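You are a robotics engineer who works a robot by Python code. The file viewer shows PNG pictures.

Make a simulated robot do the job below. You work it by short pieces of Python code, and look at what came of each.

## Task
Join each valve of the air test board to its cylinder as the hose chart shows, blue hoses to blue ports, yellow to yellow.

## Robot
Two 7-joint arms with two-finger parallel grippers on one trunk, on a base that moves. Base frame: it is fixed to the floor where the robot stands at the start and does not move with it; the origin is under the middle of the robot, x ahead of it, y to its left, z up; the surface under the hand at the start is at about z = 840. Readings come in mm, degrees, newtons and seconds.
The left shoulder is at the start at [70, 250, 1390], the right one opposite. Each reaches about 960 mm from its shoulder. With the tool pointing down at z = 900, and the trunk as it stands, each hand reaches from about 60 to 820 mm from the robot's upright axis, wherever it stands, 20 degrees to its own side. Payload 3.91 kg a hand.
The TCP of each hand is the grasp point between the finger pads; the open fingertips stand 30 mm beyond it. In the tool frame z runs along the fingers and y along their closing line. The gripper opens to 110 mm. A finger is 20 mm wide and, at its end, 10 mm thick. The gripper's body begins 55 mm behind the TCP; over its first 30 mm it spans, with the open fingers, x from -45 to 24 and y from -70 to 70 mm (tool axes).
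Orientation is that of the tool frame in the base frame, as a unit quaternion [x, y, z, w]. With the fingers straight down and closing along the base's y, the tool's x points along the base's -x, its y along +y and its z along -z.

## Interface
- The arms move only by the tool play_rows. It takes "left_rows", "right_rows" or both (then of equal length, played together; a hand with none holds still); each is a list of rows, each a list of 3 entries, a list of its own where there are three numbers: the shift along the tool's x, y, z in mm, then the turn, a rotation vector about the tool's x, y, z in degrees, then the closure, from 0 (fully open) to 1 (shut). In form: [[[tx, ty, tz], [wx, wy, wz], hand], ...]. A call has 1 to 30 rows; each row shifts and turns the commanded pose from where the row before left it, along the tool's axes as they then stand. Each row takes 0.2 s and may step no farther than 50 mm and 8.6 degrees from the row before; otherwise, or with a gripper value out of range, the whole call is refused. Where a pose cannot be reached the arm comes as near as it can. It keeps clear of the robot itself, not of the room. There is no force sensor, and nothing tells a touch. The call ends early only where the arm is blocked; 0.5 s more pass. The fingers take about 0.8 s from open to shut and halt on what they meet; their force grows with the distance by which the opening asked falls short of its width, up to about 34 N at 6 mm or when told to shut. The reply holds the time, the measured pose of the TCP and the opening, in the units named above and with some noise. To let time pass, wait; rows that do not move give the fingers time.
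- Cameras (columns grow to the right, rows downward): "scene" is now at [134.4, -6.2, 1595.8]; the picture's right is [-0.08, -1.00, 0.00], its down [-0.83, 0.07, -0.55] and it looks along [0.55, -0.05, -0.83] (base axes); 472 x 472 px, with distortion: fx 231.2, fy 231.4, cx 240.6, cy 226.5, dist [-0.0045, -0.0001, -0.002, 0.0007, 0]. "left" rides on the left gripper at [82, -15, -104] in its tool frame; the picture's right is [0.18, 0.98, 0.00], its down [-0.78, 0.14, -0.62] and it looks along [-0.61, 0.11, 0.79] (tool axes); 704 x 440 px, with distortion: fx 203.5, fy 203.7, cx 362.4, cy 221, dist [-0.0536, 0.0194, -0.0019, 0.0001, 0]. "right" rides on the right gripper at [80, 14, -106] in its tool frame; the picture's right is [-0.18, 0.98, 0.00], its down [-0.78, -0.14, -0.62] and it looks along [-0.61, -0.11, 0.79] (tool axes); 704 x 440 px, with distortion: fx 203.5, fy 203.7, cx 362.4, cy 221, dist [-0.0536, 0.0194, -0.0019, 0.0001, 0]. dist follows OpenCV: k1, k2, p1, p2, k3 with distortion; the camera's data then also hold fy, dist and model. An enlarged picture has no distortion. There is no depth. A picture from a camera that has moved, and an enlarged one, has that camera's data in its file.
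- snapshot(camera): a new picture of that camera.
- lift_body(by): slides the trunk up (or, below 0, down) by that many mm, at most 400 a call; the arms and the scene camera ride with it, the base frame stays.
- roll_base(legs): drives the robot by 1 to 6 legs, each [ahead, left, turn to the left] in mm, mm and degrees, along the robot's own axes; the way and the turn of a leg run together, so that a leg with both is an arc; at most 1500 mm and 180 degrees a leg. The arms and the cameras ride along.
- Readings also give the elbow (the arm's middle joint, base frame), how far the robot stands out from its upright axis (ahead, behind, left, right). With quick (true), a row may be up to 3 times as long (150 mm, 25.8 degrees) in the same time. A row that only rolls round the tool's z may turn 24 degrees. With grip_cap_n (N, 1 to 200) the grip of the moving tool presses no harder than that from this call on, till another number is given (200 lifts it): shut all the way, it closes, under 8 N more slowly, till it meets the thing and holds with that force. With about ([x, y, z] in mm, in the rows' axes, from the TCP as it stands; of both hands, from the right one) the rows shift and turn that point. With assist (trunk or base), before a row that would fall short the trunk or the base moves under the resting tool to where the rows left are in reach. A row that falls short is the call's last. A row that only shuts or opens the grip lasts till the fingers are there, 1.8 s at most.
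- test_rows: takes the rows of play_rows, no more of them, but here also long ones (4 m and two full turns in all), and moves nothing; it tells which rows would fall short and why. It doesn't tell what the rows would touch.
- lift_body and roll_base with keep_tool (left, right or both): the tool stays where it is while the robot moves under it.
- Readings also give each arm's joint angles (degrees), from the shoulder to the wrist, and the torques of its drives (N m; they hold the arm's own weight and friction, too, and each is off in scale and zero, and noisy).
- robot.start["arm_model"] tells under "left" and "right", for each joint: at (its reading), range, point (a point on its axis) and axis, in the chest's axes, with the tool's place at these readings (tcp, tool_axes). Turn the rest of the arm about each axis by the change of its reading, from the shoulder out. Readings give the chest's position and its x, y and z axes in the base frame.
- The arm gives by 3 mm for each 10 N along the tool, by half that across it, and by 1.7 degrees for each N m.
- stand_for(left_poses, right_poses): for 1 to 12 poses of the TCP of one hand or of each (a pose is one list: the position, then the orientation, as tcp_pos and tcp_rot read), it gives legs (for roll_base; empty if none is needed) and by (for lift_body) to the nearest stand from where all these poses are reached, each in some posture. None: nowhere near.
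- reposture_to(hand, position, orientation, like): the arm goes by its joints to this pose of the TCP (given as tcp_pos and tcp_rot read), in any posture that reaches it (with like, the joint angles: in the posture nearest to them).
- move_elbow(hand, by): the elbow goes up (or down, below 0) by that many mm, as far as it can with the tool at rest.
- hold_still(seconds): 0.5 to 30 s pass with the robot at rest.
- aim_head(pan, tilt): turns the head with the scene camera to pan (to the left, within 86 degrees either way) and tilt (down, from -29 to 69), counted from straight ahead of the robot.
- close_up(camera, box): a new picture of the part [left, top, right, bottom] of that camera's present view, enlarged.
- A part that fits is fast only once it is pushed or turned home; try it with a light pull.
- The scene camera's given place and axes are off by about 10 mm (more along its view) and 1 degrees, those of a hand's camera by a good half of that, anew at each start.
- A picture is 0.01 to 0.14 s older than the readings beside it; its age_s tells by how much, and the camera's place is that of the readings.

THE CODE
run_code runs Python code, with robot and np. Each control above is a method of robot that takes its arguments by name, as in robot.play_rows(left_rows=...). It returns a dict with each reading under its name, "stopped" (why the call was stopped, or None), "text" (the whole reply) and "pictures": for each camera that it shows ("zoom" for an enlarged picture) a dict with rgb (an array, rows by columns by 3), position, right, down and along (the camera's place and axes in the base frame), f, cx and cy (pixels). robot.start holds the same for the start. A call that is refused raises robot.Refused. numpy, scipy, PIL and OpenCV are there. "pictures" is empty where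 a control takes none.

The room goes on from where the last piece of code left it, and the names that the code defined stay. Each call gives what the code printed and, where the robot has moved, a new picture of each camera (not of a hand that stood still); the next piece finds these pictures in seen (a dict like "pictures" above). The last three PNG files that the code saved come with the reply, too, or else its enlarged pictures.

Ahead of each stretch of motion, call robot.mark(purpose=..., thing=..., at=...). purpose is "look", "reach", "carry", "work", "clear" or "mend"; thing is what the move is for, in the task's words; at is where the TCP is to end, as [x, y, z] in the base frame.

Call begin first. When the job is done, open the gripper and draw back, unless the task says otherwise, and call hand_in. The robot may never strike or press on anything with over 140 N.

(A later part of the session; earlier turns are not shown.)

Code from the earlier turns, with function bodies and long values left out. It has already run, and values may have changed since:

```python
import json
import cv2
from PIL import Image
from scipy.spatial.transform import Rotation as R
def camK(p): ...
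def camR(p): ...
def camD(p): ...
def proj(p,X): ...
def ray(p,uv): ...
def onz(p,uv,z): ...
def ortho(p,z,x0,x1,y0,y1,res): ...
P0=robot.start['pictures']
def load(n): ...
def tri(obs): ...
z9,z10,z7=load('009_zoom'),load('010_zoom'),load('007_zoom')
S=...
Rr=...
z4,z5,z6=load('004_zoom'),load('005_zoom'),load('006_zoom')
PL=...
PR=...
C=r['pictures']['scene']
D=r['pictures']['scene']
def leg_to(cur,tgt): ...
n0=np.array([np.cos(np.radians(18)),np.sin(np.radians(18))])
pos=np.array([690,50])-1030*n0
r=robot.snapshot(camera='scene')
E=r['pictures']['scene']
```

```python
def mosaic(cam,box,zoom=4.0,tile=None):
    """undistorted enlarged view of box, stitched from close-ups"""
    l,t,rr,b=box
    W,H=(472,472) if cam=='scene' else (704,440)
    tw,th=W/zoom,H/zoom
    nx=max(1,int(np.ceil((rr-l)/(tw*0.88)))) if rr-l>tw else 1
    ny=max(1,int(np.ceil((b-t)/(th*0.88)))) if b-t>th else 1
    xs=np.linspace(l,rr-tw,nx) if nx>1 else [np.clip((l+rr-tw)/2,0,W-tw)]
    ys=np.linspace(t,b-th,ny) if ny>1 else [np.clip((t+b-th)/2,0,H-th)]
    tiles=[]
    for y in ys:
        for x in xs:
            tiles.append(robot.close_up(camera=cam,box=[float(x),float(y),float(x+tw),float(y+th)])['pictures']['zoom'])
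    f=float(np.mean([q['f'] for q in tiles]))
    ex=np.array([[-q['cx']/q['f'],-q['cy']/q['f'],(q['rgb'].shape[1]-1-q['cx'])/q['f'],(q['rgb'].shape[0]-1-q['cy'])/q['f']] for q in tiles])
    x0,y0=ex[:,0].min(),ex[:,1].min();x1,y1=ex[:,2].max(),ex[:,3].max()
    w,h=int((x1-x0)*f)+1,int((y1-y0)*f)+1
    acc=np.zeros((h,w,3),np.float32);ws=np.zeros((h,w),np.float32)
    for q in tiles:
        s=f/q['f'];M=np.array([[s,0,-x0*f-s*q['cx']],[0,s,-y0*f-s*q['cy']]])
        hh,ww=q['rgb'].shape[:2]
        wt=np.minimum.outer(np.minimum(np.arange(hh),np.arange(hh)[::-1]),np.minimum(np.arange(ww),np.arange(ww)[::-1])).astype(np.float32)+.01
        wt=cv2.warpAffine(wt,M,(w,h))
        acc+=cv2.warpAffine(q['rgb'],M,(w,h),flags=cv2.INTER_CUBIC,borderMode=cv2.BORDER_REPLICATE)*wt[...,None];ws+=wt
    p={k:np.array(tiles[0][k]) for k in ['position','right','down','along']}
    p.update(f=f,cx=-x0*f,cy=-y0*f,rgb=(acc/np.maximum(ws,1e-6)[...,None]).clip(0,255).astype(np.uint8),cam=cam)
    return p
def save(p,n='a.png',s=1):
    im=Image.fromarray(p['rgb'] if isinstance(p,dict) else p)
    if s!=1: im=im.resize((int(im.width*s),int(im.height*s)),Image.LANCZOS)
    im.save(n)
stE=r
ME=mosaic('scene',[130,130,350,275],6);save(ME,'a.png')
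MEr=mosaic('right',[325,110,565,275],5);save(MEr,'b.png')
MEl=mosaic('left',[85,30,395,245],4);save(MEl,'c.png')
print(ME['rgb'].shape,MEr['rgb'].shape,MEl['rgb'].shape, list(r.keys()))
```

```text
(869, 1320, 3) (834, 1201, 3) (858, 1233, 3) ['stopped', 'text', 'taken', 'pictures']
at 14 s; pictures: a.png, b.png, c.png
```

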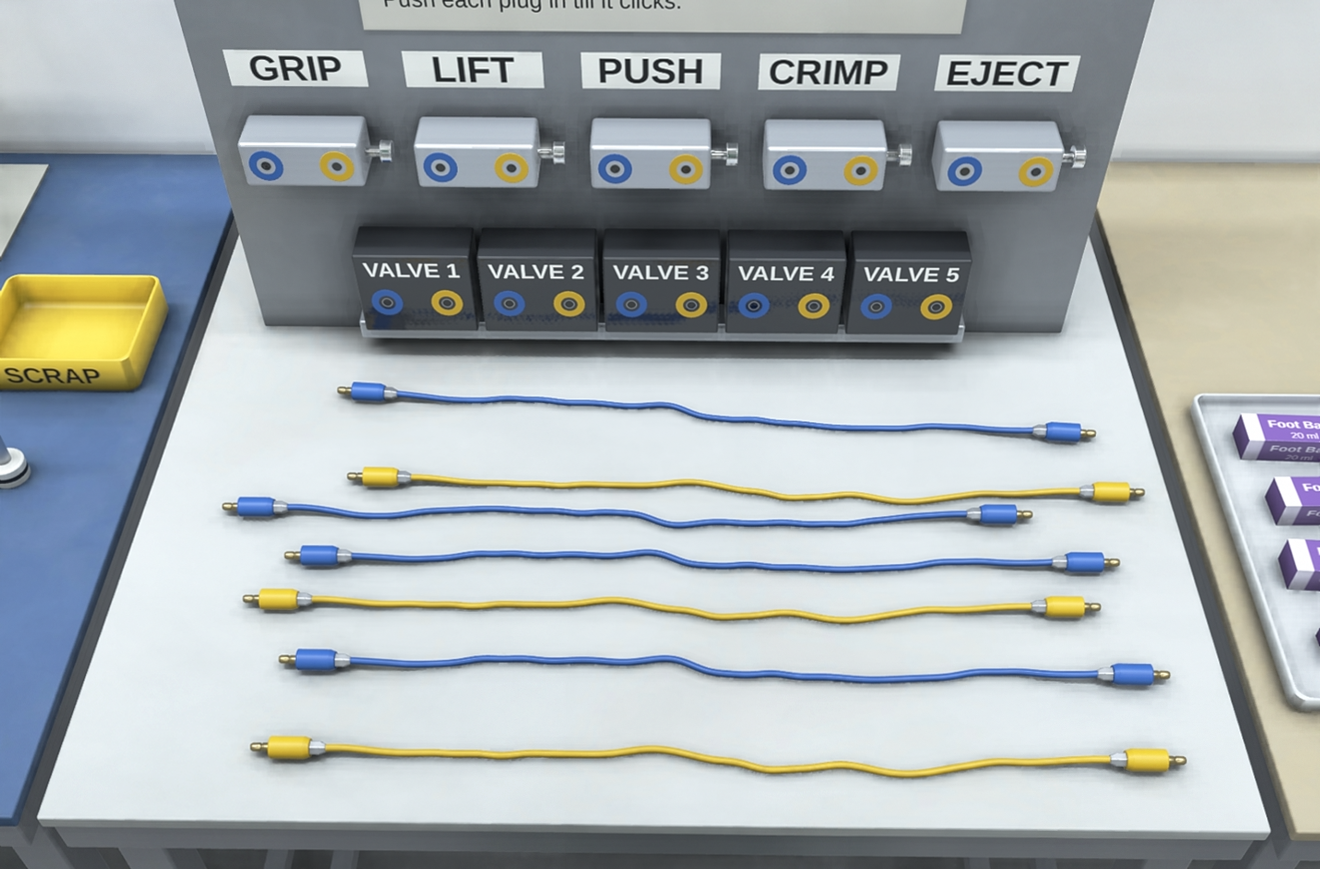

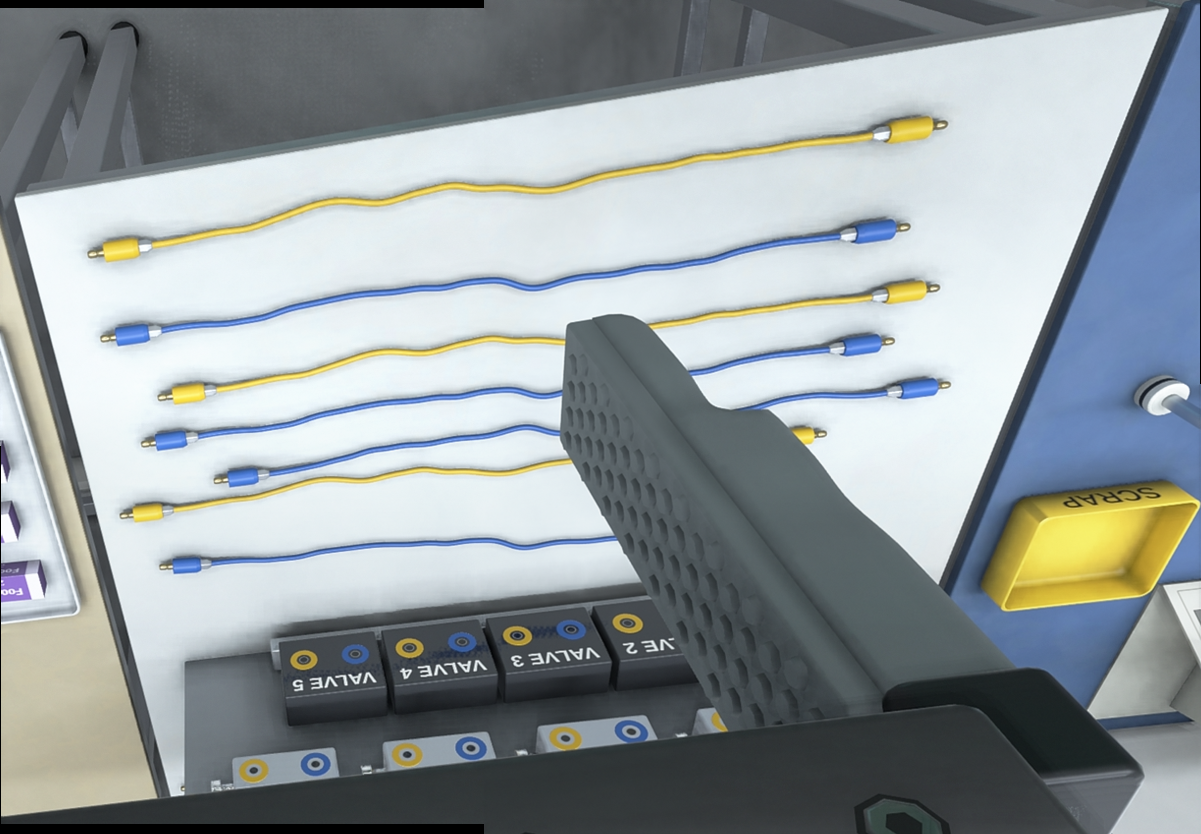

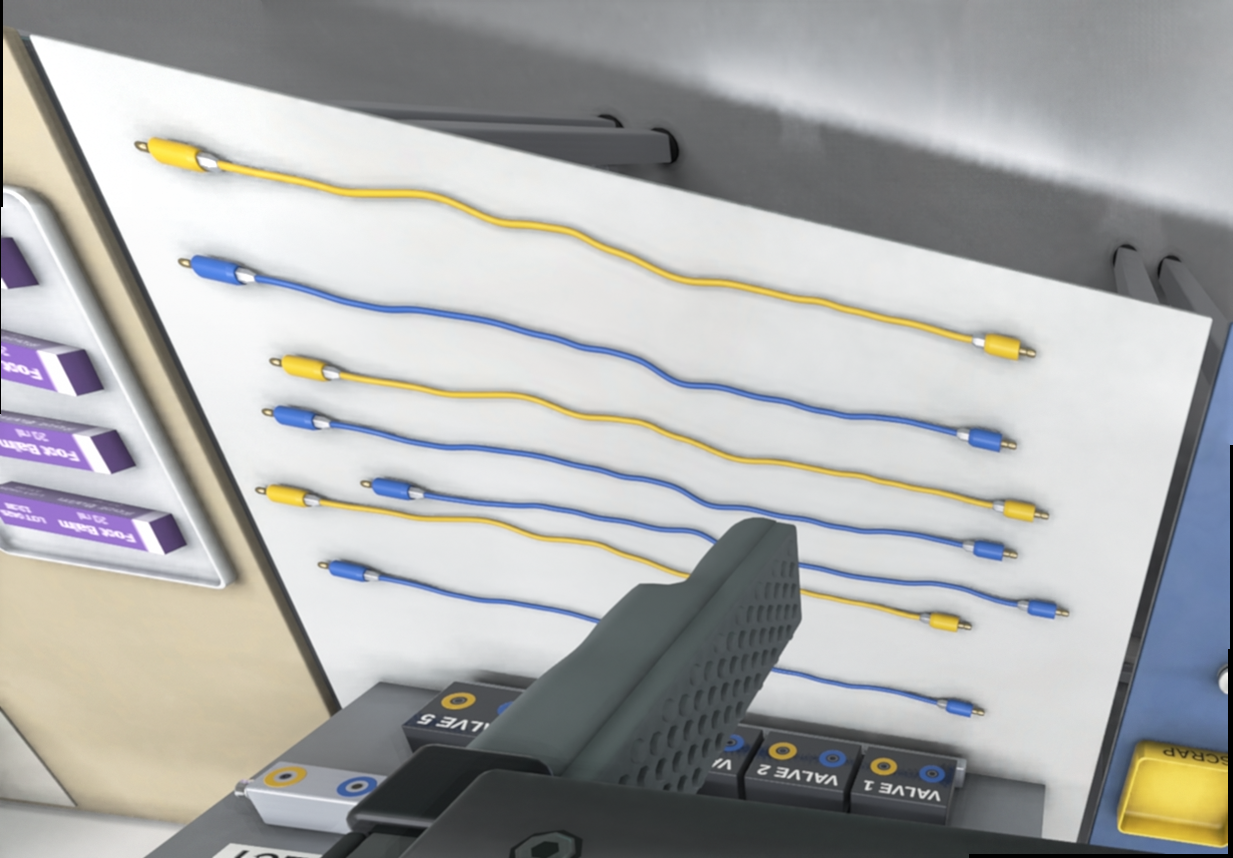

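```python
robot.mark(purpose='look',thing='missing hoses',at=[-770,165,1407])
r=robot.aim_head(pan=70,tilt=20)
r=robot.roll_base(legs=[[0,0,95]])
print(r['stopped'],r['robot x, y, heading'])
r=robot.snapshot(camera='scene'); F=r['pictures']['scene']
save(F,'a.png',2)
```

```text
None [-288.0, -270.7, 112.6]
at 21 s; pictures: scene, right, left, a.png
```

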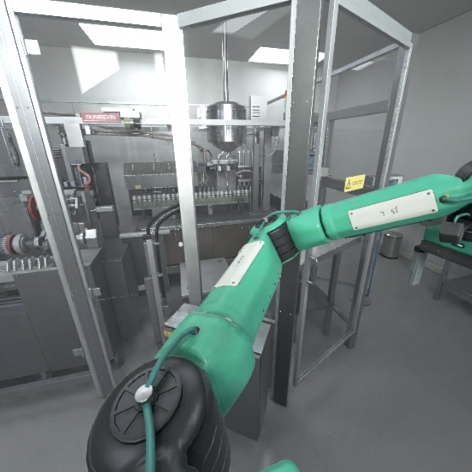

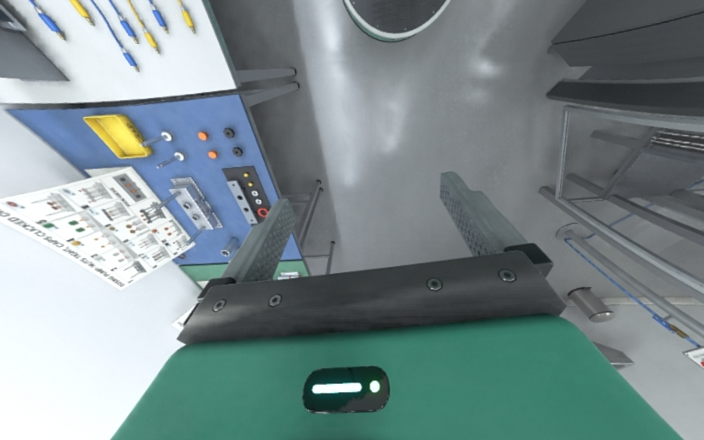

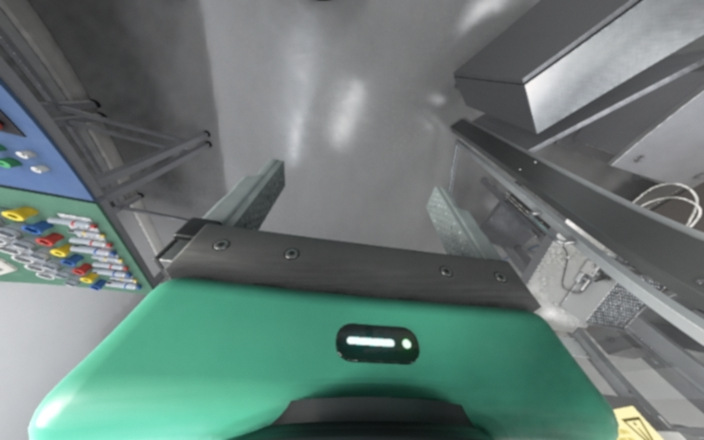

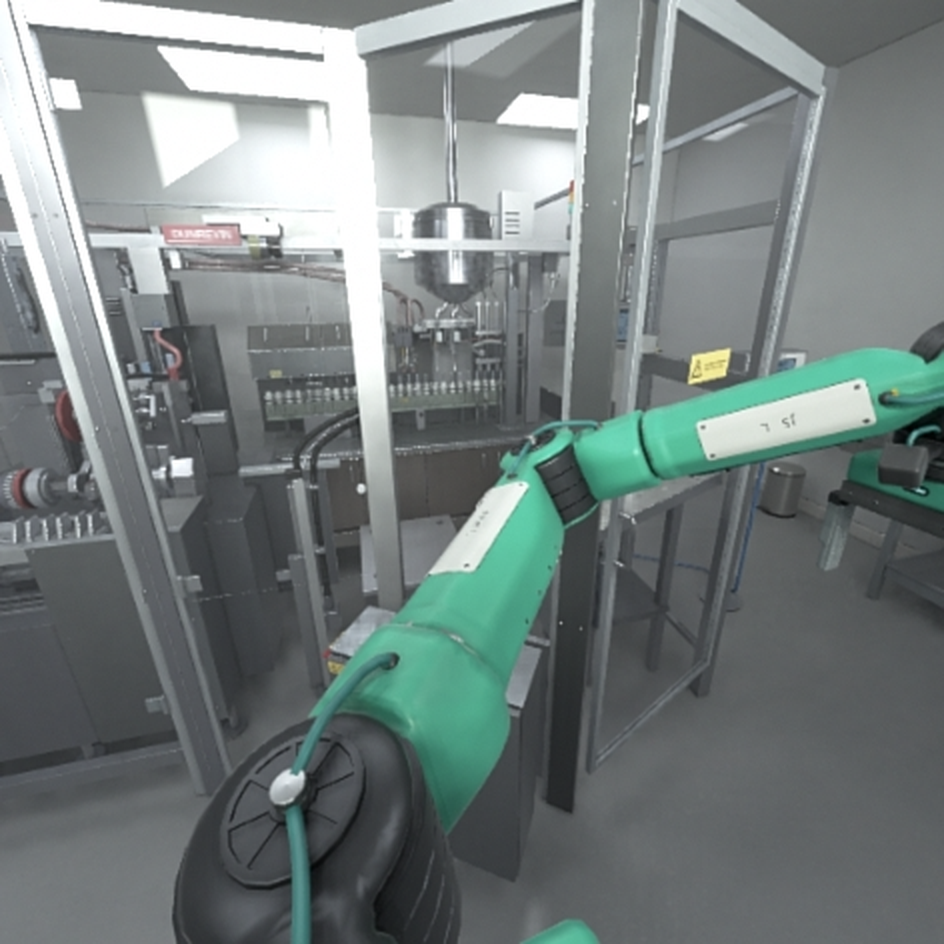

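```python
save(mosaic('right',[540,190,704,400],4),'a.png')
save(mosaic('scene',[290,150,472,340],4),'b.png')
save(mosaic('scene',[140,240,290,400],4),'c.png')
```

```text
at 21 s; pictures: a.png, b.png, c.png
```

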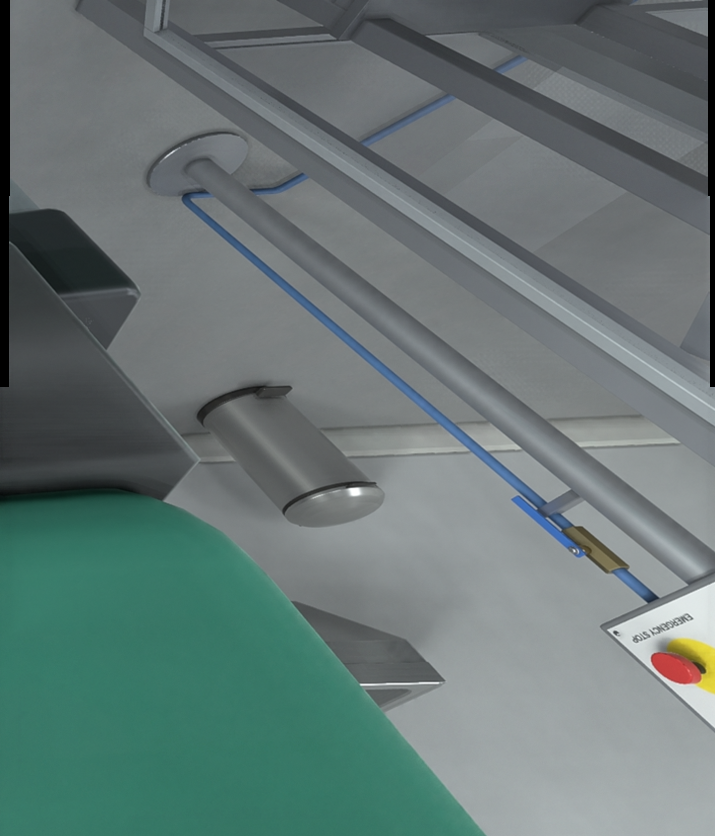

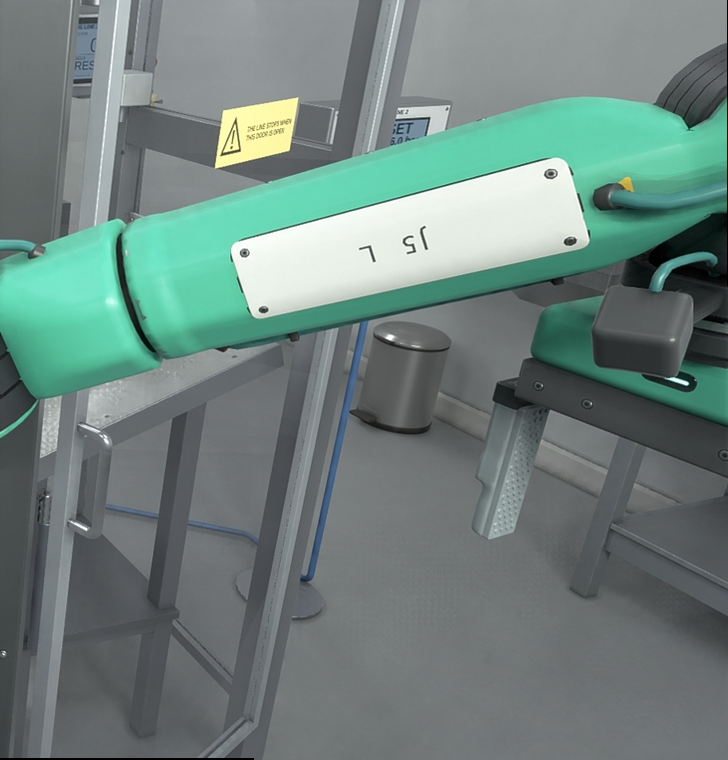

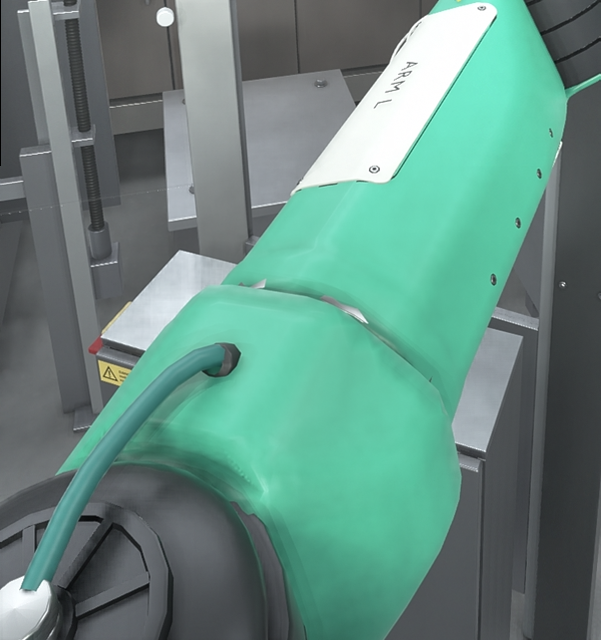

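```python
r=robot.aim_head(pan=0,tilt=25)
r=robot.snapshot(camera='scene'); G=r['pictures']['scene']
save(mosaic('scene',[60,90,420,300],3.5),'a.png')
```

```text
at 22 s; pictures: scene, a.png
```

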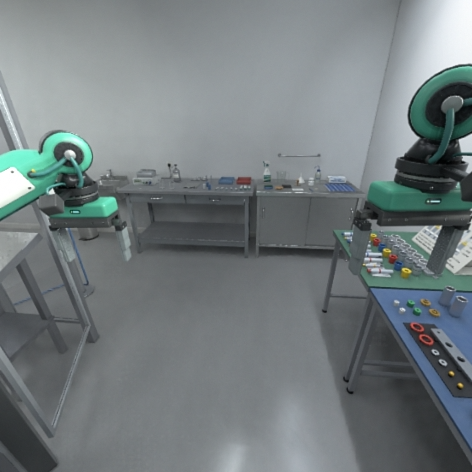

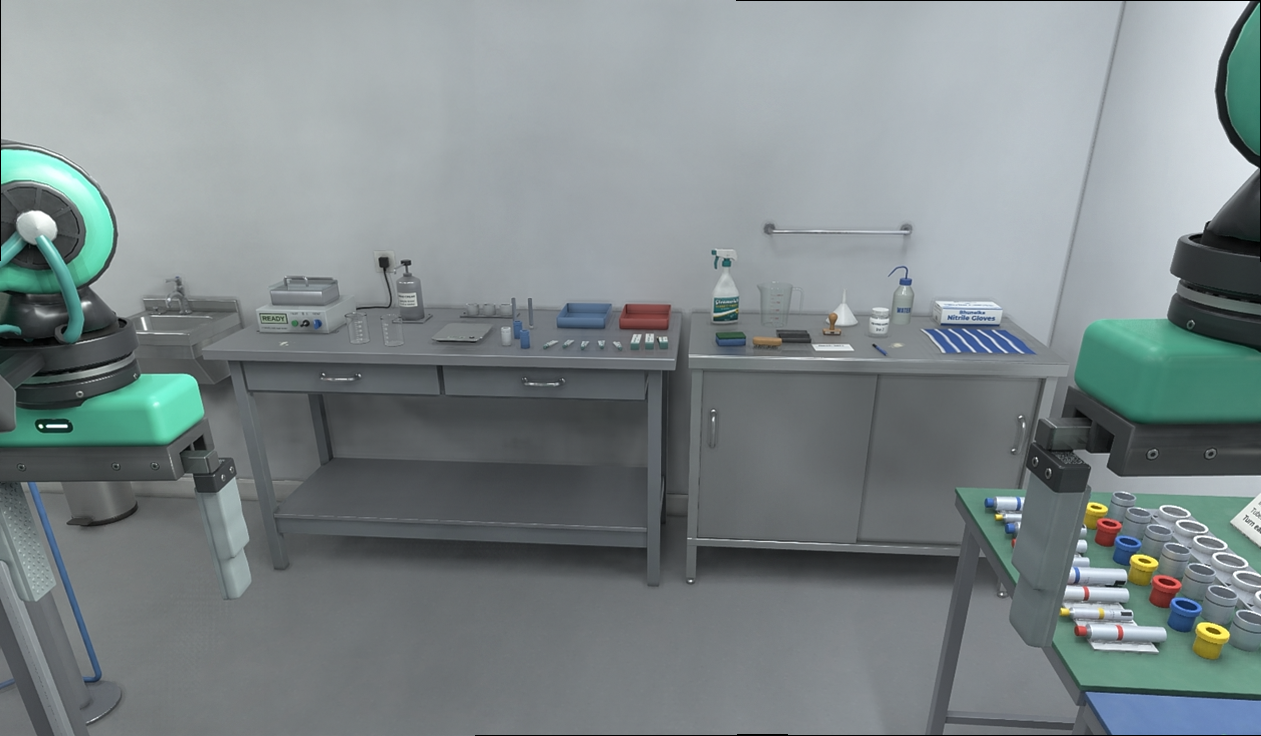

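```python
from scipy.optimize import least_squares
names=['GRIP','LIFT','PUSH','CRIMP','EJECT']; vn=['V1','V2','V3','V4','V5']
obsE={ # scene mosaic
'GRIPb':(265,166),'GRIPy':(337,166),'LIFTb':(440,167),'LIFTy':(511,168),'PUSHb':(615,169),'PUSHy':(686,170),'CRIMPb':(790,170),'CRIMPy':(861,171),'EJECTb':(964,171),'EJECTy':(1036,172),
'V1b':(387,302),'V1y':(447,303),'V2b':(509,303),'V2y':(569,304),'V3b':(631,304),'V3y':(691,305),'V4b':(753,305),'V4y':(814,306),'V5b':(876,306),'V5y':(936,307),
'L1':(368,391),'L2':(380,477),'L3':(255,507),'L4':(319,555),'L5':(278,599),'L6':(316,659),'L7':(289,748),
'R1':(1063,432),'R2':(1112,492),'R3':(998,514),'R4':(1085,562),'R5':(1065,607),'R6':(1133,674),'R7':(1149,760)}
obsEr={'V5y':(303,660),'V5b':(355,654),'V4y':(409,648),'V4b':(462,642),'V3y':(517,636),'V3b':(571,629),'V2y':(627,623),'EJECTy':(253,770),'EJECTb':(315,764),'CRIMPy':(407,754),'CRIMPb':(471,748),'PUSHy':(565,738),'PUSHb':(631,731),
'L7':(910,129),'L6':(876,231),'L5':(907,291),'L4':(862,345),'L3':(920,388),'R7':(121,249),'R6':(132,334),'R5':(188,393),'R4':(171,440),'R3':(243,477),'R2':(147,512),'R1':(187,565)}
obsEl={'V5y':(458,701),'V2y':(782,751),'V2b':(833,758),'V1y':(884,766),'V1b':(932,774),'EJECTy':(285,776),'EJECTb':(357,786),
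'R7':(174,153),'R6':(215,269),'R5':(303,367),'R4':(294,417),'R3':(392,488),'R2':(287,496),'R1':(347,570),'L7':(1002,346),'L6':(985,440),'L5':(1020,511),'L4':(989,550),'L3':(1041,609),'L2':(943,622),'L1':(959,708)}
OBS=[]
for p,o,c in [(ME,obsE,'scene'),(MEr,obsEr,'right'),(MEl,obsEl,'left')]:
    for k,uv in o.items(): OBS.append((c,p,k,np.array(uv,float),1.0))
for k,(p,uv) in S.items(): OBS.append(('scene',p,k,np.array(uv,float),1.5))
for k,uv in Rr.items(): OBS.append(('right',z7,k,np.array(uv,float),1.5))
for i,(a,b) in enumerate(PL): OBS+= [('scene',z4,f'L{i+1}',np.array(a,float),1.),('right',z5,f'L{i+1}',np.array(b,float),1.)]
for i,(a,b) in enumerate(PR): OBS+= [('scene',z4,f'R{i+1}',np.array(a,float),1.),('right',z5,f'R{i+1}',np.array(b,float),1.)]
for k,uv in {'L1':(547,226),'L2':(516,137),'L3':(585,89),'L4':(530,37),'R1':(149,245),'R2':(93,190),'R3':(142,157),'R4':(68,113),'R5':(54,61)}.items(): OBS.append(('left',z6,k,np.array(uv,float),1.))
def corr(p,e):
    q=dict(p);Rc=camR(p)
    q['position']=p['position']+Rc.T@e[:3]
    Rn=R.from_rotvec(np.radians(e[3:6])).as_matrix().T@Rc
    q['right'],q['down'],q['along']=Rn
    return q
def board_pts(b):
    x,y,h,zv,zc,pv,dv,pc,dc,oc,uc=b
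    n=np.array([np.cos(np.radians(h)),np.sin(np.radians(h)),0]);l=np.array([-n[1],n[0],0]);o=np.array([x,y,0.])
    P={}
    for i in range(5):
        for c,s in (('b',1),('y',-1)):
            P[vn[i]+c]=o+l*((2-i)*pv+s*dv/2)+[0,0,zv]
            P[names[i]+c]=o+n*uc+l*((2-i)*pc+s*dc/2+oc)+[0,0,zc]
    return P
plugs=[f'{s}{i}' for s in 'LR' for i in range(1,8)]
def unpack(x):
    E={'scene':x[0:6],'left':x[6:12],'right':x[12:18]};P=board_pts(x[18:29])
    for i,k in enumerate(plugs): P[k]=np.array([x[30+2*i],x[31+2*i],x[29]])
    return E,P
def res(x):
    E,P=unpack(x);r=[]
    for c,p,k,uv,s in OBS: r+=list((proj(corr(p,E[c]),P[k])[0]-uv)/s)
    r+=list(E['scene']/[7,7,10,.7,.7,.7])+list(E['left']/[4,4,6,.4,.4,.4])+list(E['right']/[4,4,6,.4,.4,.4])
    return np.array(r)
x0=np.r_[np.zeros(18),690,50,18,885,1015,100,50,130,52,0,0,847,np.array([onz(ME,obsE[k],847)[0][:2] for k in plugs]).ravel()]
sol=least_squares(res,x0);E_,P_=unpack(sol.x)
np.set_printoptions(precision=2,suppress=True,linewidth=150)
print(np.sqrt(np.mean(sol.fun**2)),E_,sol.x[18:30])
print(np.sqrt(np.diag(np.linalg.inv(sol.jac.T@sol.jac)))[:30])
bx=sol.x[18:29];h=np.radians(bx[2]);Bn=np.array([np.cos(h),np.sin(h),0]);Bl=np.array([-Bn[1],Bn[0],0]);Bo=np.array([bx[0],bx[1],0])
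for k in plugs: print(k,(P_[k]-Bo)@np.array([Bn,Bl]).T)
```

```text
0.5841375546940639 {'scene': array([ 3.78,  3.31, -2.05,  0.44,  0.45,  0.22]), 'left': array([-2.54,  1.97,  1.69, -0.3 ,  0.58,  0.04]), 'right': array([-2.36, -3.61,  9.8 ,  0.18, -0.03, -0.21])} [ 684.44   35.5    17.14  898.87 1023.88   97.82   48.16  127.59   51.88    8.14   -0.88  848.85]
[3.07 2.65 2.84 0.09 0.13 0.1  2.89 2.52 3.2  0.11 0.11 0.11 2.23 2.37 2.84 0.09 0.11 0.11 1.95 2.34 0.14 3.79 3.65 0.27 0.34 0.37 0.33 0.25 0.8
 3.7 ]
L1 [-49.57 235.64]
L2 [-145.12  212.4 ]
L3 [-177.22  300.75]
L4 [-224.42  245.59]
L5 [-266.29  267.03]
L6 [-318.49  231.29]
L7 [-389.77  236.06]
R1 [ -89.86 -316.43]
R2 [-154.13 -341.32]
R3 [-178.19 -252.47]
R4 [-224.74 -308.39]
R5 [-266.14 -286.79]
R6 [-324.78 -322.16]
R7 [-392.86 -317.49]
at 22 s; pictures: none, as the robot has not moved
```

```python
st=r0=robot.hold_still(seconds=0.5) if False else None
def readings():
    return json.load(open('now.json'))
nw=readings(); print({k:(v if k not in('pictures','arm_model','text') else '...') for k,v in nw.items()})
gl=mosaic('scene',[20,125,150,270],6);save(gl,'a.png')
gr=mosaic('scene',[340,110,472,290],6);save(gr,'b.png')
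```

```text
{'scene': 'pics/086_scene', 'right': 'pics/086_right', 'left': 'pics/086_left'}
at 22 s; pictures: a.png, b.png
```

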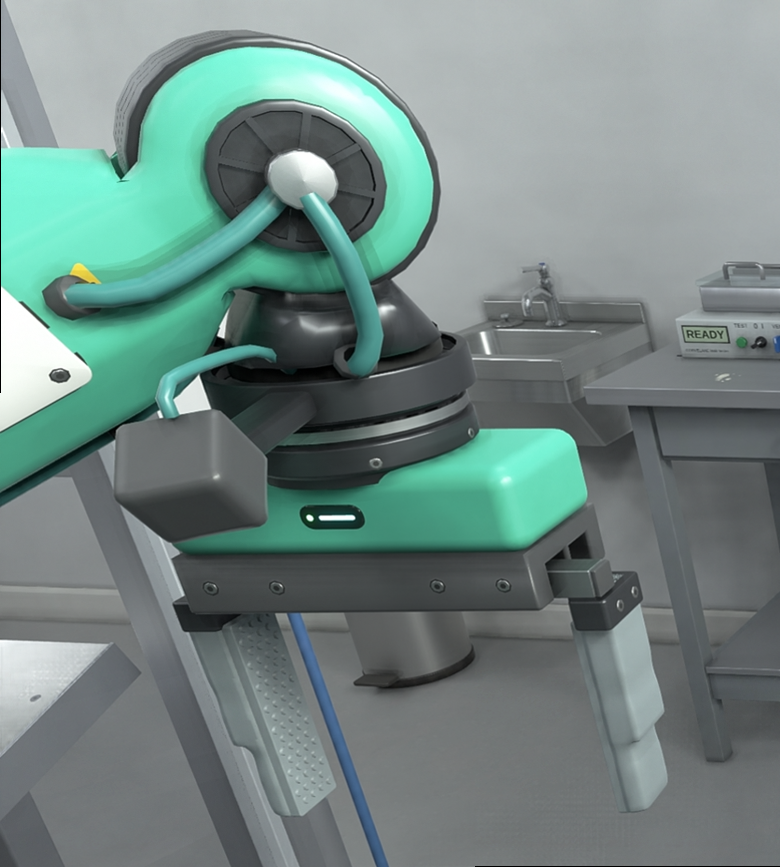

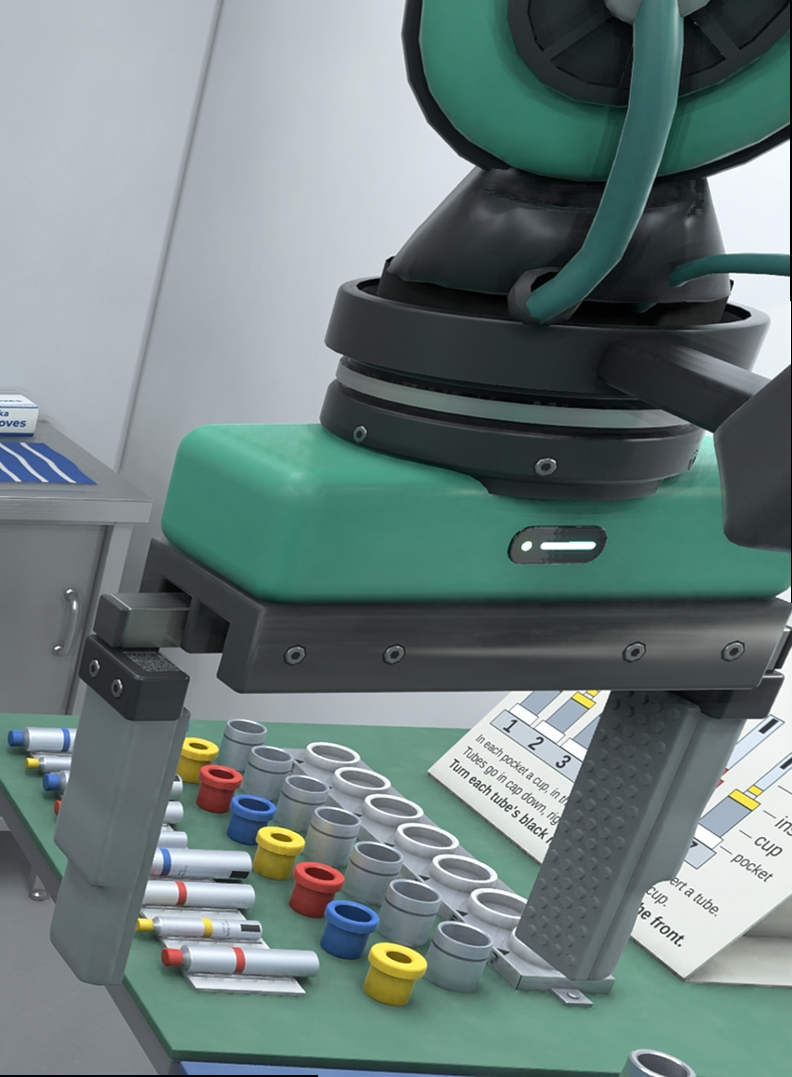

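```python
def q2R(q): return R.from_quat(q).as_matrix()
MOUNT={}
for h_ in ('left','right'):
    p=P0[h_];Rt=q2R(robot.start[h_+'_tcp_rot']);t=np.array(robot.start[h_+'_tcp_pos'])
    MOUNT[h_]=(Rt.T@(p['position']-t),camR(p)@Rt)
    print(h_,MOUNT[h_][0],np.round(MOUNT[h_][1],4).tolist())
def tool_from_cam(h_,p):
    c,Rc=MOUNT[h_];Rt=camR(p).T@Rc
    return p['position']-Rt@c,Rt
def onplane(p,uv,o,n):
    d=ray(p,uv);t=((o-p['position'])@n)/(d@n);return p['position']+d*t[:,None]
for h_,g,pts in (('left',gl,{'railFL':(190,611),'railFR':(538,611),'railTR':(527,550),'railTL':(178,556),'greenTR':(512,465),'led':(332,517)}),('right',gr,{'railFL':(238,692),'railFR':(765,690),'railTL':(263,603),'railTR':(790,600),'greenTL':(300,465),'led':(557,545)})):
    t,Rt=tool_from_cam(h_,robot.snapshot(camera=h_)['pictures'][h_])
    gc=corr(g,E_['scene'])
    for k,uv in pts.items(): print(h_,k,Rt.T@(onplane(gc,uv,t+Rt[:,0]*24,Rt[:,0])[0]-t))
    if h_=='left':
        for k,uv in {'railBR':(606,557),'railBT':(593,505),'greenBT':(575,432)}.items(): print(k,Rt.T@(onplane(gc,uv,t-Rt[:,1]*57,Rt[:,1])[0]-t))
        for k,uv in {'c1':(116,432),'c2':(116,497),'c3':(165,542),'c4':(266,524),'c5':(266,460),'c6':(217,411)}.items(): print(k,Rt.T@(onplane(gc,uv,t+Rt[:,0]*95,Rt[:,0])[0]-t))
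        for k,uv in {'t1':(624,812),'t2':(668,785),'t3':(644,742),'t4':(664,712),'t5':(640,600)}.items(): print(k,Rt.T@(onplane(gc,uv,t-Rt[:,1]*65,Rt[:,1])[0]-t))
        for k,uv in {'i1':(299,816),'i2':(336,787),'i3':(224,626)}.items(): print(k,Rt.T@(onplane(gc,uv,t+Rt[:,1]*55,Rt[:,1])[0]-t))
```

```text
left [  81.64  -14.14 -103.54] [[0.178, 0.984, 0.0009], [-0.774, 0.1406, -0.6172], [-0.6075, 0.1093, 0.7867]]
right [  80.72   15.33 -106.59] [[-0.1776, 0.9841, -0.0002], [-0.7763, -0.1403, -0.6146], [-0.6047, -0.109, 0.7888]]
left railFL [ 23.99  52.63 -53.16]
left railFR [ 23.99 -56.12 -52.45]
left railTR [ 23.99 -57.64 -73.26]
left railTL [ 23.99  49.96 -71.89]
left greenTR [  23.99  -59.75 -100.92]
left led [ 23.99  -1.04 -84.5 ]
railBR [-20.74 -56.99 -52.3 ]
railBT [-20.23 -56.99 -71.63]
greenBT [-19.7  -56.99 -97.58]
c1 [  94.98   -8.6  -133.76]
c2 [  94.98   -2.53 -116.96]
c3 [  94.98  -10.42 -104.84]
c4 [  94.98  -37.22 -109.56]
c5 [  94.98  -42.56 -126.43]
c6 [  94.98  -34.73 -138.94]
t1 [ 19.87 -64.99  25.36]
t2 [-11.83 -64.99  34.41]
t3 [ -2.68 -64.99  10.92]
t4 [-20.46 -64.99   8.73]
t5 [-21.38 -64.99 -35.64]
i1 [ 8.9  54.99 33.13]
i2 [-11.11  54.99  33.8 ]
i3 [ 10.97  54.99 -41.73]
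right railFL [ 24.    59.32 -54.76]
right railFR [ 24.   -51.79 -54.48]
right railTL [ 24.    59.25 -74.69]
right railTR [ 24.   -48.53 -74.69]
right greenTL [  24.     59.49 -103.39]
right led [ 24.     3.42 -86.75]
at 22 s; pictures: none, as the robot has not moved
```

```python
AM=robot.start['arm_model']
def fk(h,q,full=False):
    m=AM[h];Rr_=np.eye(3);t=np.zeros(3);pts=[];axs=[]
    for i in range(7):
        a=np.array(m['axis'][i]);a=a/np.linalg.norm(a);p=np.array(m['point'][i])
        pts.append(Rr_@p+t);axs.append(Rr_@a)
        Ri=R.from_rotvec(a*np.radians(q[i]-m['at'][i])).as_matrix()
        t=t+Rr_@(p-Ri@p);Rr_=Rr_@Ri
    P=Rr_@np.array(m['tcp'])+t;Rt=Rr_@np.array(m['tool_axes']).T
    return (P,Rt,np.array(pts),np.array(axs)) if full else (P,Rt)
LIM=np.array(AM['left']['range'])
def ik(h,P,Rt,q0,it=60,ns=0.0):
    q=np.array(q0,float);mid=LIM.mean(1);half=(LIM[:,1]-LIM[:,0])/2
    for k in range(it):
        p,Rq,pts,axs=fk(h,q,True)
        e=np.r_[(P-p)/300,R.from_matrix(Rt@Rq.T).as_rotvec()]
        J=np.vstack([np.cross(axs,p-pts).T/300,axs.T])
        Ji=J.T@np.linalg.inv(J@J.T+1e-3*np.eye(6))
        dq=Ji@e
        if ns and k<it-8:
            u=(q-mid)/half;dq+=(np.eye(7)-Ji@J)@(-ns*u**5)
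        m=np.abs(dq).max()
        if m>0.3:dq*=0.3/m
        q=np.clip(q+np.degrees(dq),LIM[:,0],LIM[:,1])
        if not ns and np.linalg.norm(e)<1e-4:break
    p,Rq=fk(h,q)
    err=np.linalg.norm(P-p)+300*np.linalg.norm(R.from_matrix(Rt@Rq.T).as_rotvec())
    return q,err,np.min(np.minimum(q-LIM[:,0],LIM[:,1]-q))
def Rgrip(yaw,th,roll=0):
    """tool axes (board or base frame) for a plug pointing along yaw, tool leaned back by th"""
    R0=np.array([[-1,0,0],[0,1,0],[0,0,-1.]])
    return R.from_euler('z',yaw,degrees=True).as_matrix()@R.from_euler('x',roll,degrees=True).as_matrix()@R.from_euler('y',-th,degrees=True).as_matrix()@R0
print(Rgrip(0,35))
def tgt(pl,yaw,th,D,H):
    Rt=Rgrip(yaw,th);return np.array(pl)+[D-5,0,-H]-24*Rt[:,2],Rt
rng=np.random.default_rng(0)
for h_,sg in(('left',1),('right',-1)):
    P,Rt=tgt([-200,sg*260,848],sg*90,35,720,1300)
    sols=[]
    for k in range(25):
        q,e,m=ik(h_,P,Rt,rng.uniform(LIM[:,0],LIM[:,1])*0.8,it=80,ns=0.5)
        if e<2 and not any(np.abs(q-s).max()<15 for s in sols): sols.append(q);print(h_,q.round(),round(m),fk(h_,q,True)[2][3].round())
```

```text
[[-0.82  0.    0.57]
 [ 0.    1.    0.  ]
 [-0.57  0.   -0.82]]
left [  11.  -14.   -3.   97.  -51. -106.   80.] 9 [ 159.  151. -376.]
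left [  78.   30. -118.   97. -115.   93.  -13.] 22 [412. 434. -80.]
left [  11.  -18.    0.   97.  126.  103. -102.] 5 [ 157.  129. -370.]
left [  57.   34.  -88.   97.   46. -109.  155.] 6 [ 353.  458. -185.]
right [  11.  -14.   -3.   97.  -50. -106.   80.] 9 [ 159. -153. -377.]
right [  78.   30. -118.   97. -115.   93.  -13.] 22 [ 412. -434.  -80.]
right [  57.   34.  -88.   97.   46. -109.  155.] 6 [ 353. -458. -186.]
right [  11.  -18.    0.   97.  126.  103. -102.] 5 [ 156. -129. -370.]
at 22 s; pictures: none, as the robot has not moved
```

```python
poses={'left':[([-50,236,848],78),([-177,300,848],90),([-390,236,848],90),([-390,236,950],90),([-15,286,1024],0),([-15,220,899],0),([-15,24,899],0),([-100,130,1024],0)],
'right':[([-90,-316,848],-90),([-154,-341,848],-90),([-393,-317,848],-90),([-178,-252,950],-90),([-15,-280,1024],0),([-15,34,1024],0),([-15,122,899],0),([-100,122,899],0)]}
seed=np.array([78,30,-118,97,-115,93,-13.])
for D,H in((700,1390),(760,1390),(700,1300),(760,1300),(730,1230)):
    print('D,H',D,H)
    for h_ in poses:
        out=[]
        for pl,yaw in poses[h_]:
            P,Rt=tgt(pl,yaw,35,D,H);s=seed.copy()
            if yaw==0:s=np.array([70,30,-80,80,-90,50,-90.])
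            q,e,m=ik(h_,P,Rt,s,it=60,ns=0.3);out.append((round(m),round(e)))
            if (D,H)==(760,1300):print('   ',h_,pl,q.round())
        print(h_,out)
```

```text
D,H 700 1390
left [(34, 0), (28, 0), (20, 0), (17, 0), (27, 0), (14, 0), (19, 0), (18, 0)]
right [(32, 0), (30, 0), (20, 0), (22, 0), (26, 0), (31, 0), (16, 0), (19, 0)]
D,H 760 1390
left [(32, 0), (30, 0), (21, 0), (19, 0), (33, 0), (22, 0), (26, 0), (23, 0)]
right [(35, 0), (33, 0), (22, 0), (23, 0), (33, 0), (29, 0), (11, 0), (17, 0)]
D,H 700 1300
left [(28, 0), (23, 0), (17, 0), (8, 0), (36, 0), (22, 0), (26, 0), (27, 0)]
right [(26, 0), (24, 0), (14, 0), (19, 0), (35, 0), (34, 0), (19, 0), (21, 0)]
D,H 760 1300
    left [-50, 236, 848] [  76.   16. -111.   60. -118.   84.  -47.]
    left [-177, 300, 848] [  77.   31. -114.   87. -117.   90.  -25.]
    left [-390, 236, 848] [  77.   29. -125.  118. -117.   96.   10.]
    left [-390, 236, 950] [  92.   30. -125.  128. -104.   97.   12.]
    left [-15, 286, 1024] [  85.   47.  -99.   92. -123.   56. -122.]
    left [-15, 220, 899] [  75.   37. -102.   84. -136.   51. -111.]
    left [-15, 24, 899] [  79.   13. -109.   74. -133.   57.  -97.]
    left [-100, 130, 1024] [  88.   36. -103.  107. -131.   69.  -97.]
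left [(31, 0), (25, 0), (19, 0), (16, 0), (41, 0), (28, 0), (31, 0), (33, 0)]
    right [-90, -316, 848] [  76.   25. -111.   67. -116.   87.  -38.]
    right [-154, -341, 848] [  77.   34. -112.   83. -119.   89.  -31.]
    right [-393, -317, 848] [  72.   45. -121.  122. -127.   98.   -0.]
    right [-178, -252, 950] [  91.   28. -118.   94. -105.   95.  -21.]
    right [-15, -280, 1024] [  85.   47.  -99.   92. -123.   56. -122.]
    right [-15, 34, 1024] [  90.    8. -106.   77. -122.   65.  -99.]
    right [-15, 122, 899] [  77.   -7. -109.   54. -128.   58.  -99.]
    right [-100, 122, 899] [  79.   -3. -111.   74. -133.   66.  -84.]
right [(28, 0), (26, 0), (17, 0), (20, 0), (41, 0), (31, 0), (16, 0), (20, 0)]
D,H 730 1230
left [(26, 0), (21, 0), (15, 0), (7, 0), (44, 0), (31, 0), (34, 0), (30, 0)]
right [(23, 0), (21, 0), (11, 0), (18, 0), (44, 0), (34, 0), (20, 0), (22, 0)]
at 22 s; pictures: none, as the robot has not moved
```

```python
ST={}
def upd(r):
    for k,v in r.items():
        if k not in('pictures','text','stopped','taken'): ST[k]=v
    return r
stand=(Bo-740*Bn)[:2]
robot.mark(purpose='reach',thing='hoses on the air test table',at=[442,268,1407])
r=upd(robot.roll_base(legs=[leg_to([-288.0,-270.7,112.6],[*stand,17.1])]))
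print(r['stopped'])
r=upd(robot.aim_head(pan=0,tilt=55))
print(r['text'])
M1=mosaic('scene',[85,120,395,345],4.5);save(M1,'a.png')
```

```text
None
time_s: 28.6
left_tcp_pos: [436.0, 276.9, 1406.6]
left_tcp_rot: [-0.158, 0.988, 0.0, 0.0]
left_finger_gap: 110.0
left_joint angles: [99.8, 49.0, -72.0, 95.8, -80.3, 114.4, -130.0]
left_joint torques: [14.79, -0.13, 6.51, -1.26, 0.15, 0.33, -0.09]
left_elbow: [136.8, 436.4, 1443.7]
right_tcp_pos: [470.7, -270.9, 1469.4]
right_tcp_rot: [-0.156, 0.988, -0.001, 0.0]
right_finger_gap: 110.3
right_joint angles: [-24.9, 134.2, 53.6, 113.7, -46.6, 89.8, -126.6]
right_joint torques: [13.5, 8.39, 6.31, -8.2, -0.12, 0.12, 0.13]
right_elbow: [333.2, -619.8, 1649.4]
trunk travel left (down, up): [-825.0, 115.0]
robot x, y, heading: [-24.4, -178.9, 18.0]
stands out: [635.0, 290.0, 621.0, 609.0]
chest position: [-16.9, -179.8, 1389.3]
chest axes: [[0.9512, 0.3086, -0.0034], [-0.3086, 0.9512, -0.0001], [0.0032, 0.0012, 1.0]]
head pan, tilt: [-0.1, 54.9]
at 29 s; pictures: scene, right, left, a.png
```

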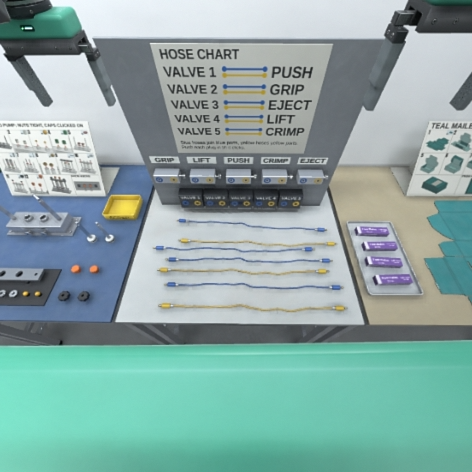

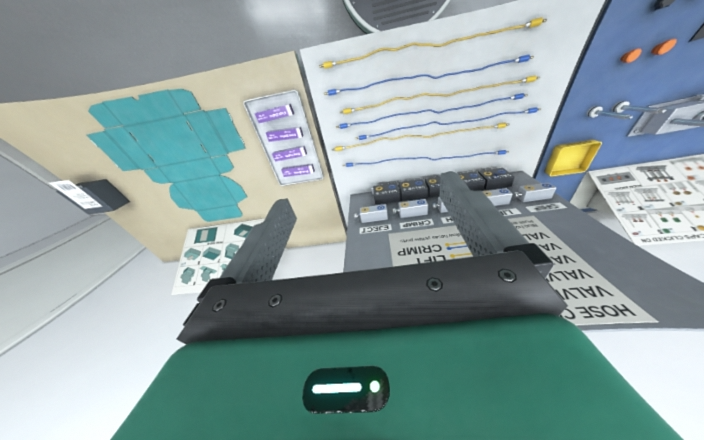

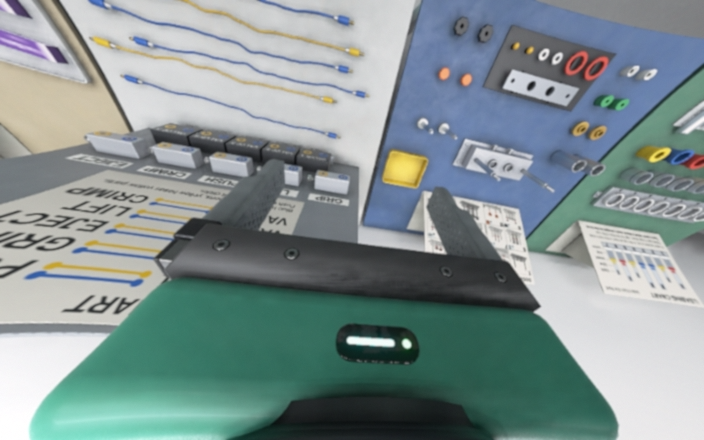

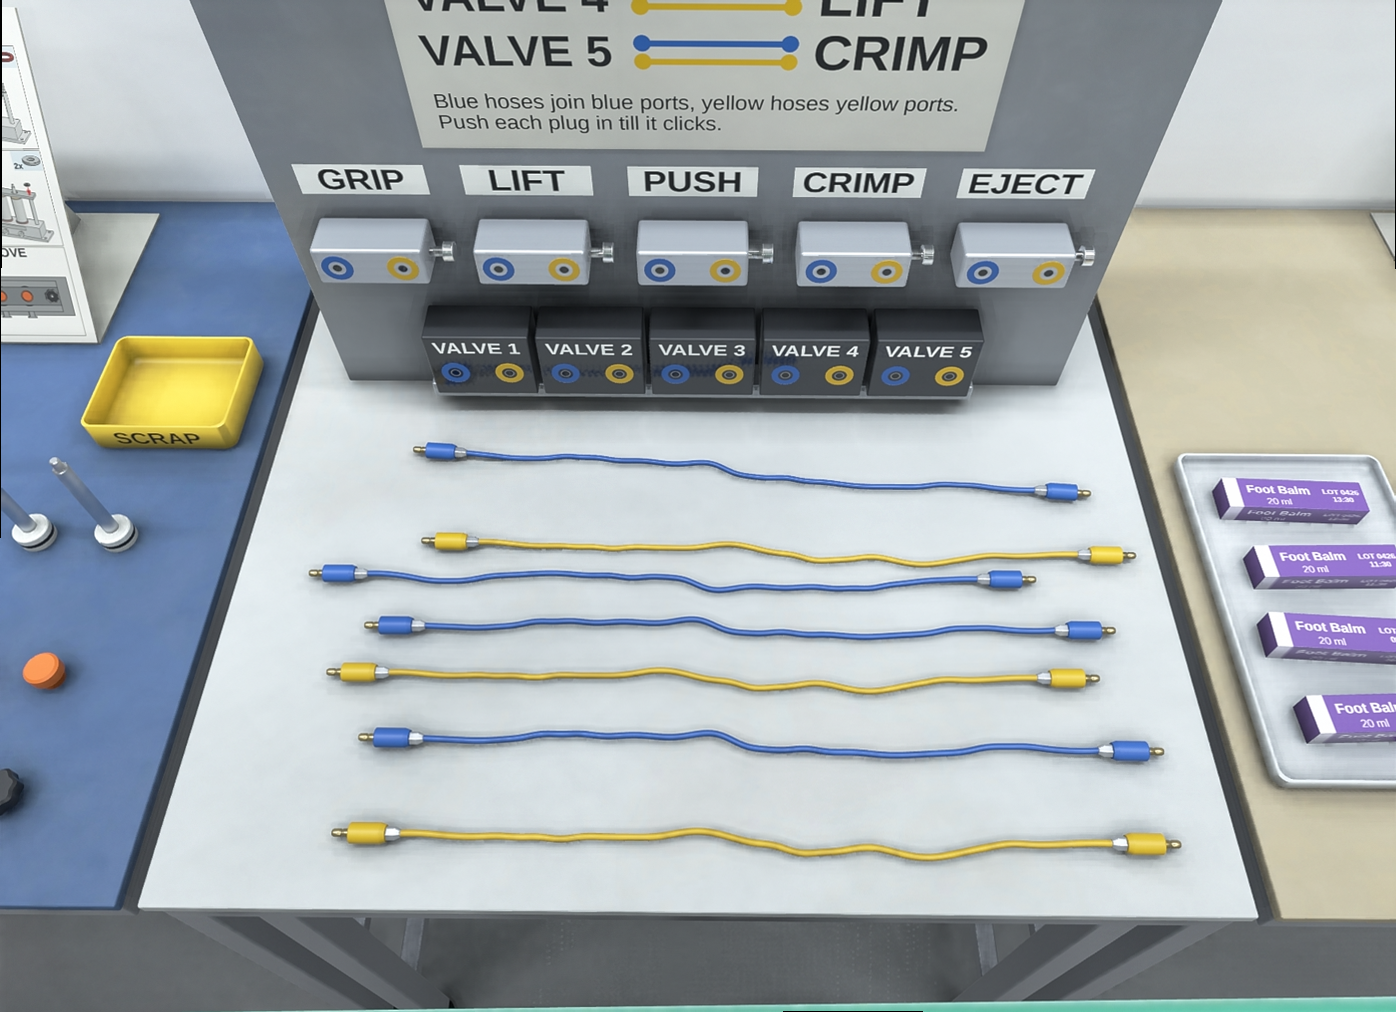

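```python
for i in range(4):
    p=robot.snapshot(camera='left')['pictures']['left'];print(p['position'],np.round(p['along'],4).tolist())
M1r=mosaic('right',[295,10,580,245],4.5);M1l=mosaic('left',[75,0,400,205],4.5)
def rect(p,o,ex,ey,half,res):
    g=np.arange(-half,half+res/2,res);A,B_=np.meshgrid(g,g)
    X=o+A[...,None]*ex+B_[...,None]*ey
    uv=proj(p,X.reshape(-1,3)).astype(np.float32)
    return cv2.remap(p['rgb'],uv[:,0].reshape(A.shape),uv[:,1].reshape(A.shape),cv2.INTER_CUBIC),g
def cscore(im,c):
    im=im.astype(np.float32);r_,g_,b_=im[...,0],im[...,1],im[...,2]
    return (b_-r_) if c=='b' else ((r_+g_)/2-b_)
Z=np.array([0,0,1.])
ims=[rect(corr(M1,E_['scene']),P_[k],-Bl,-Z,22,0.2)[0] for k in ['V1b','V1y','V3b','GRIPb','GRIPy']]
ims2=[rect(corr(M1r,E_['right']),P_[k],-Bl,-Z,22,0.2)[0] for k in ['V5b','V5y','V4b','EJECTb','EJECTy']]
save(np.vstack([np.hstack(ims),np.hstack(ims2)]),'a.png');save(M1r,'b.png');save(M1l,'c.png')
```

```text
[ 363.   238.5 1511.1] [0.5405, 0.2893, -0.7901]
[ 363.   238.5 1511.1] [0.5405, 0.2893, -0.7901]
[ 363.   238.5 1511.1] [0.5405, 0.2893, -0.7901]
[ 363.   238.5 1511.1] [0.5405, 0.2893, -0.7901]
at 29 s; pictures: a.png, b.png, c.png
```

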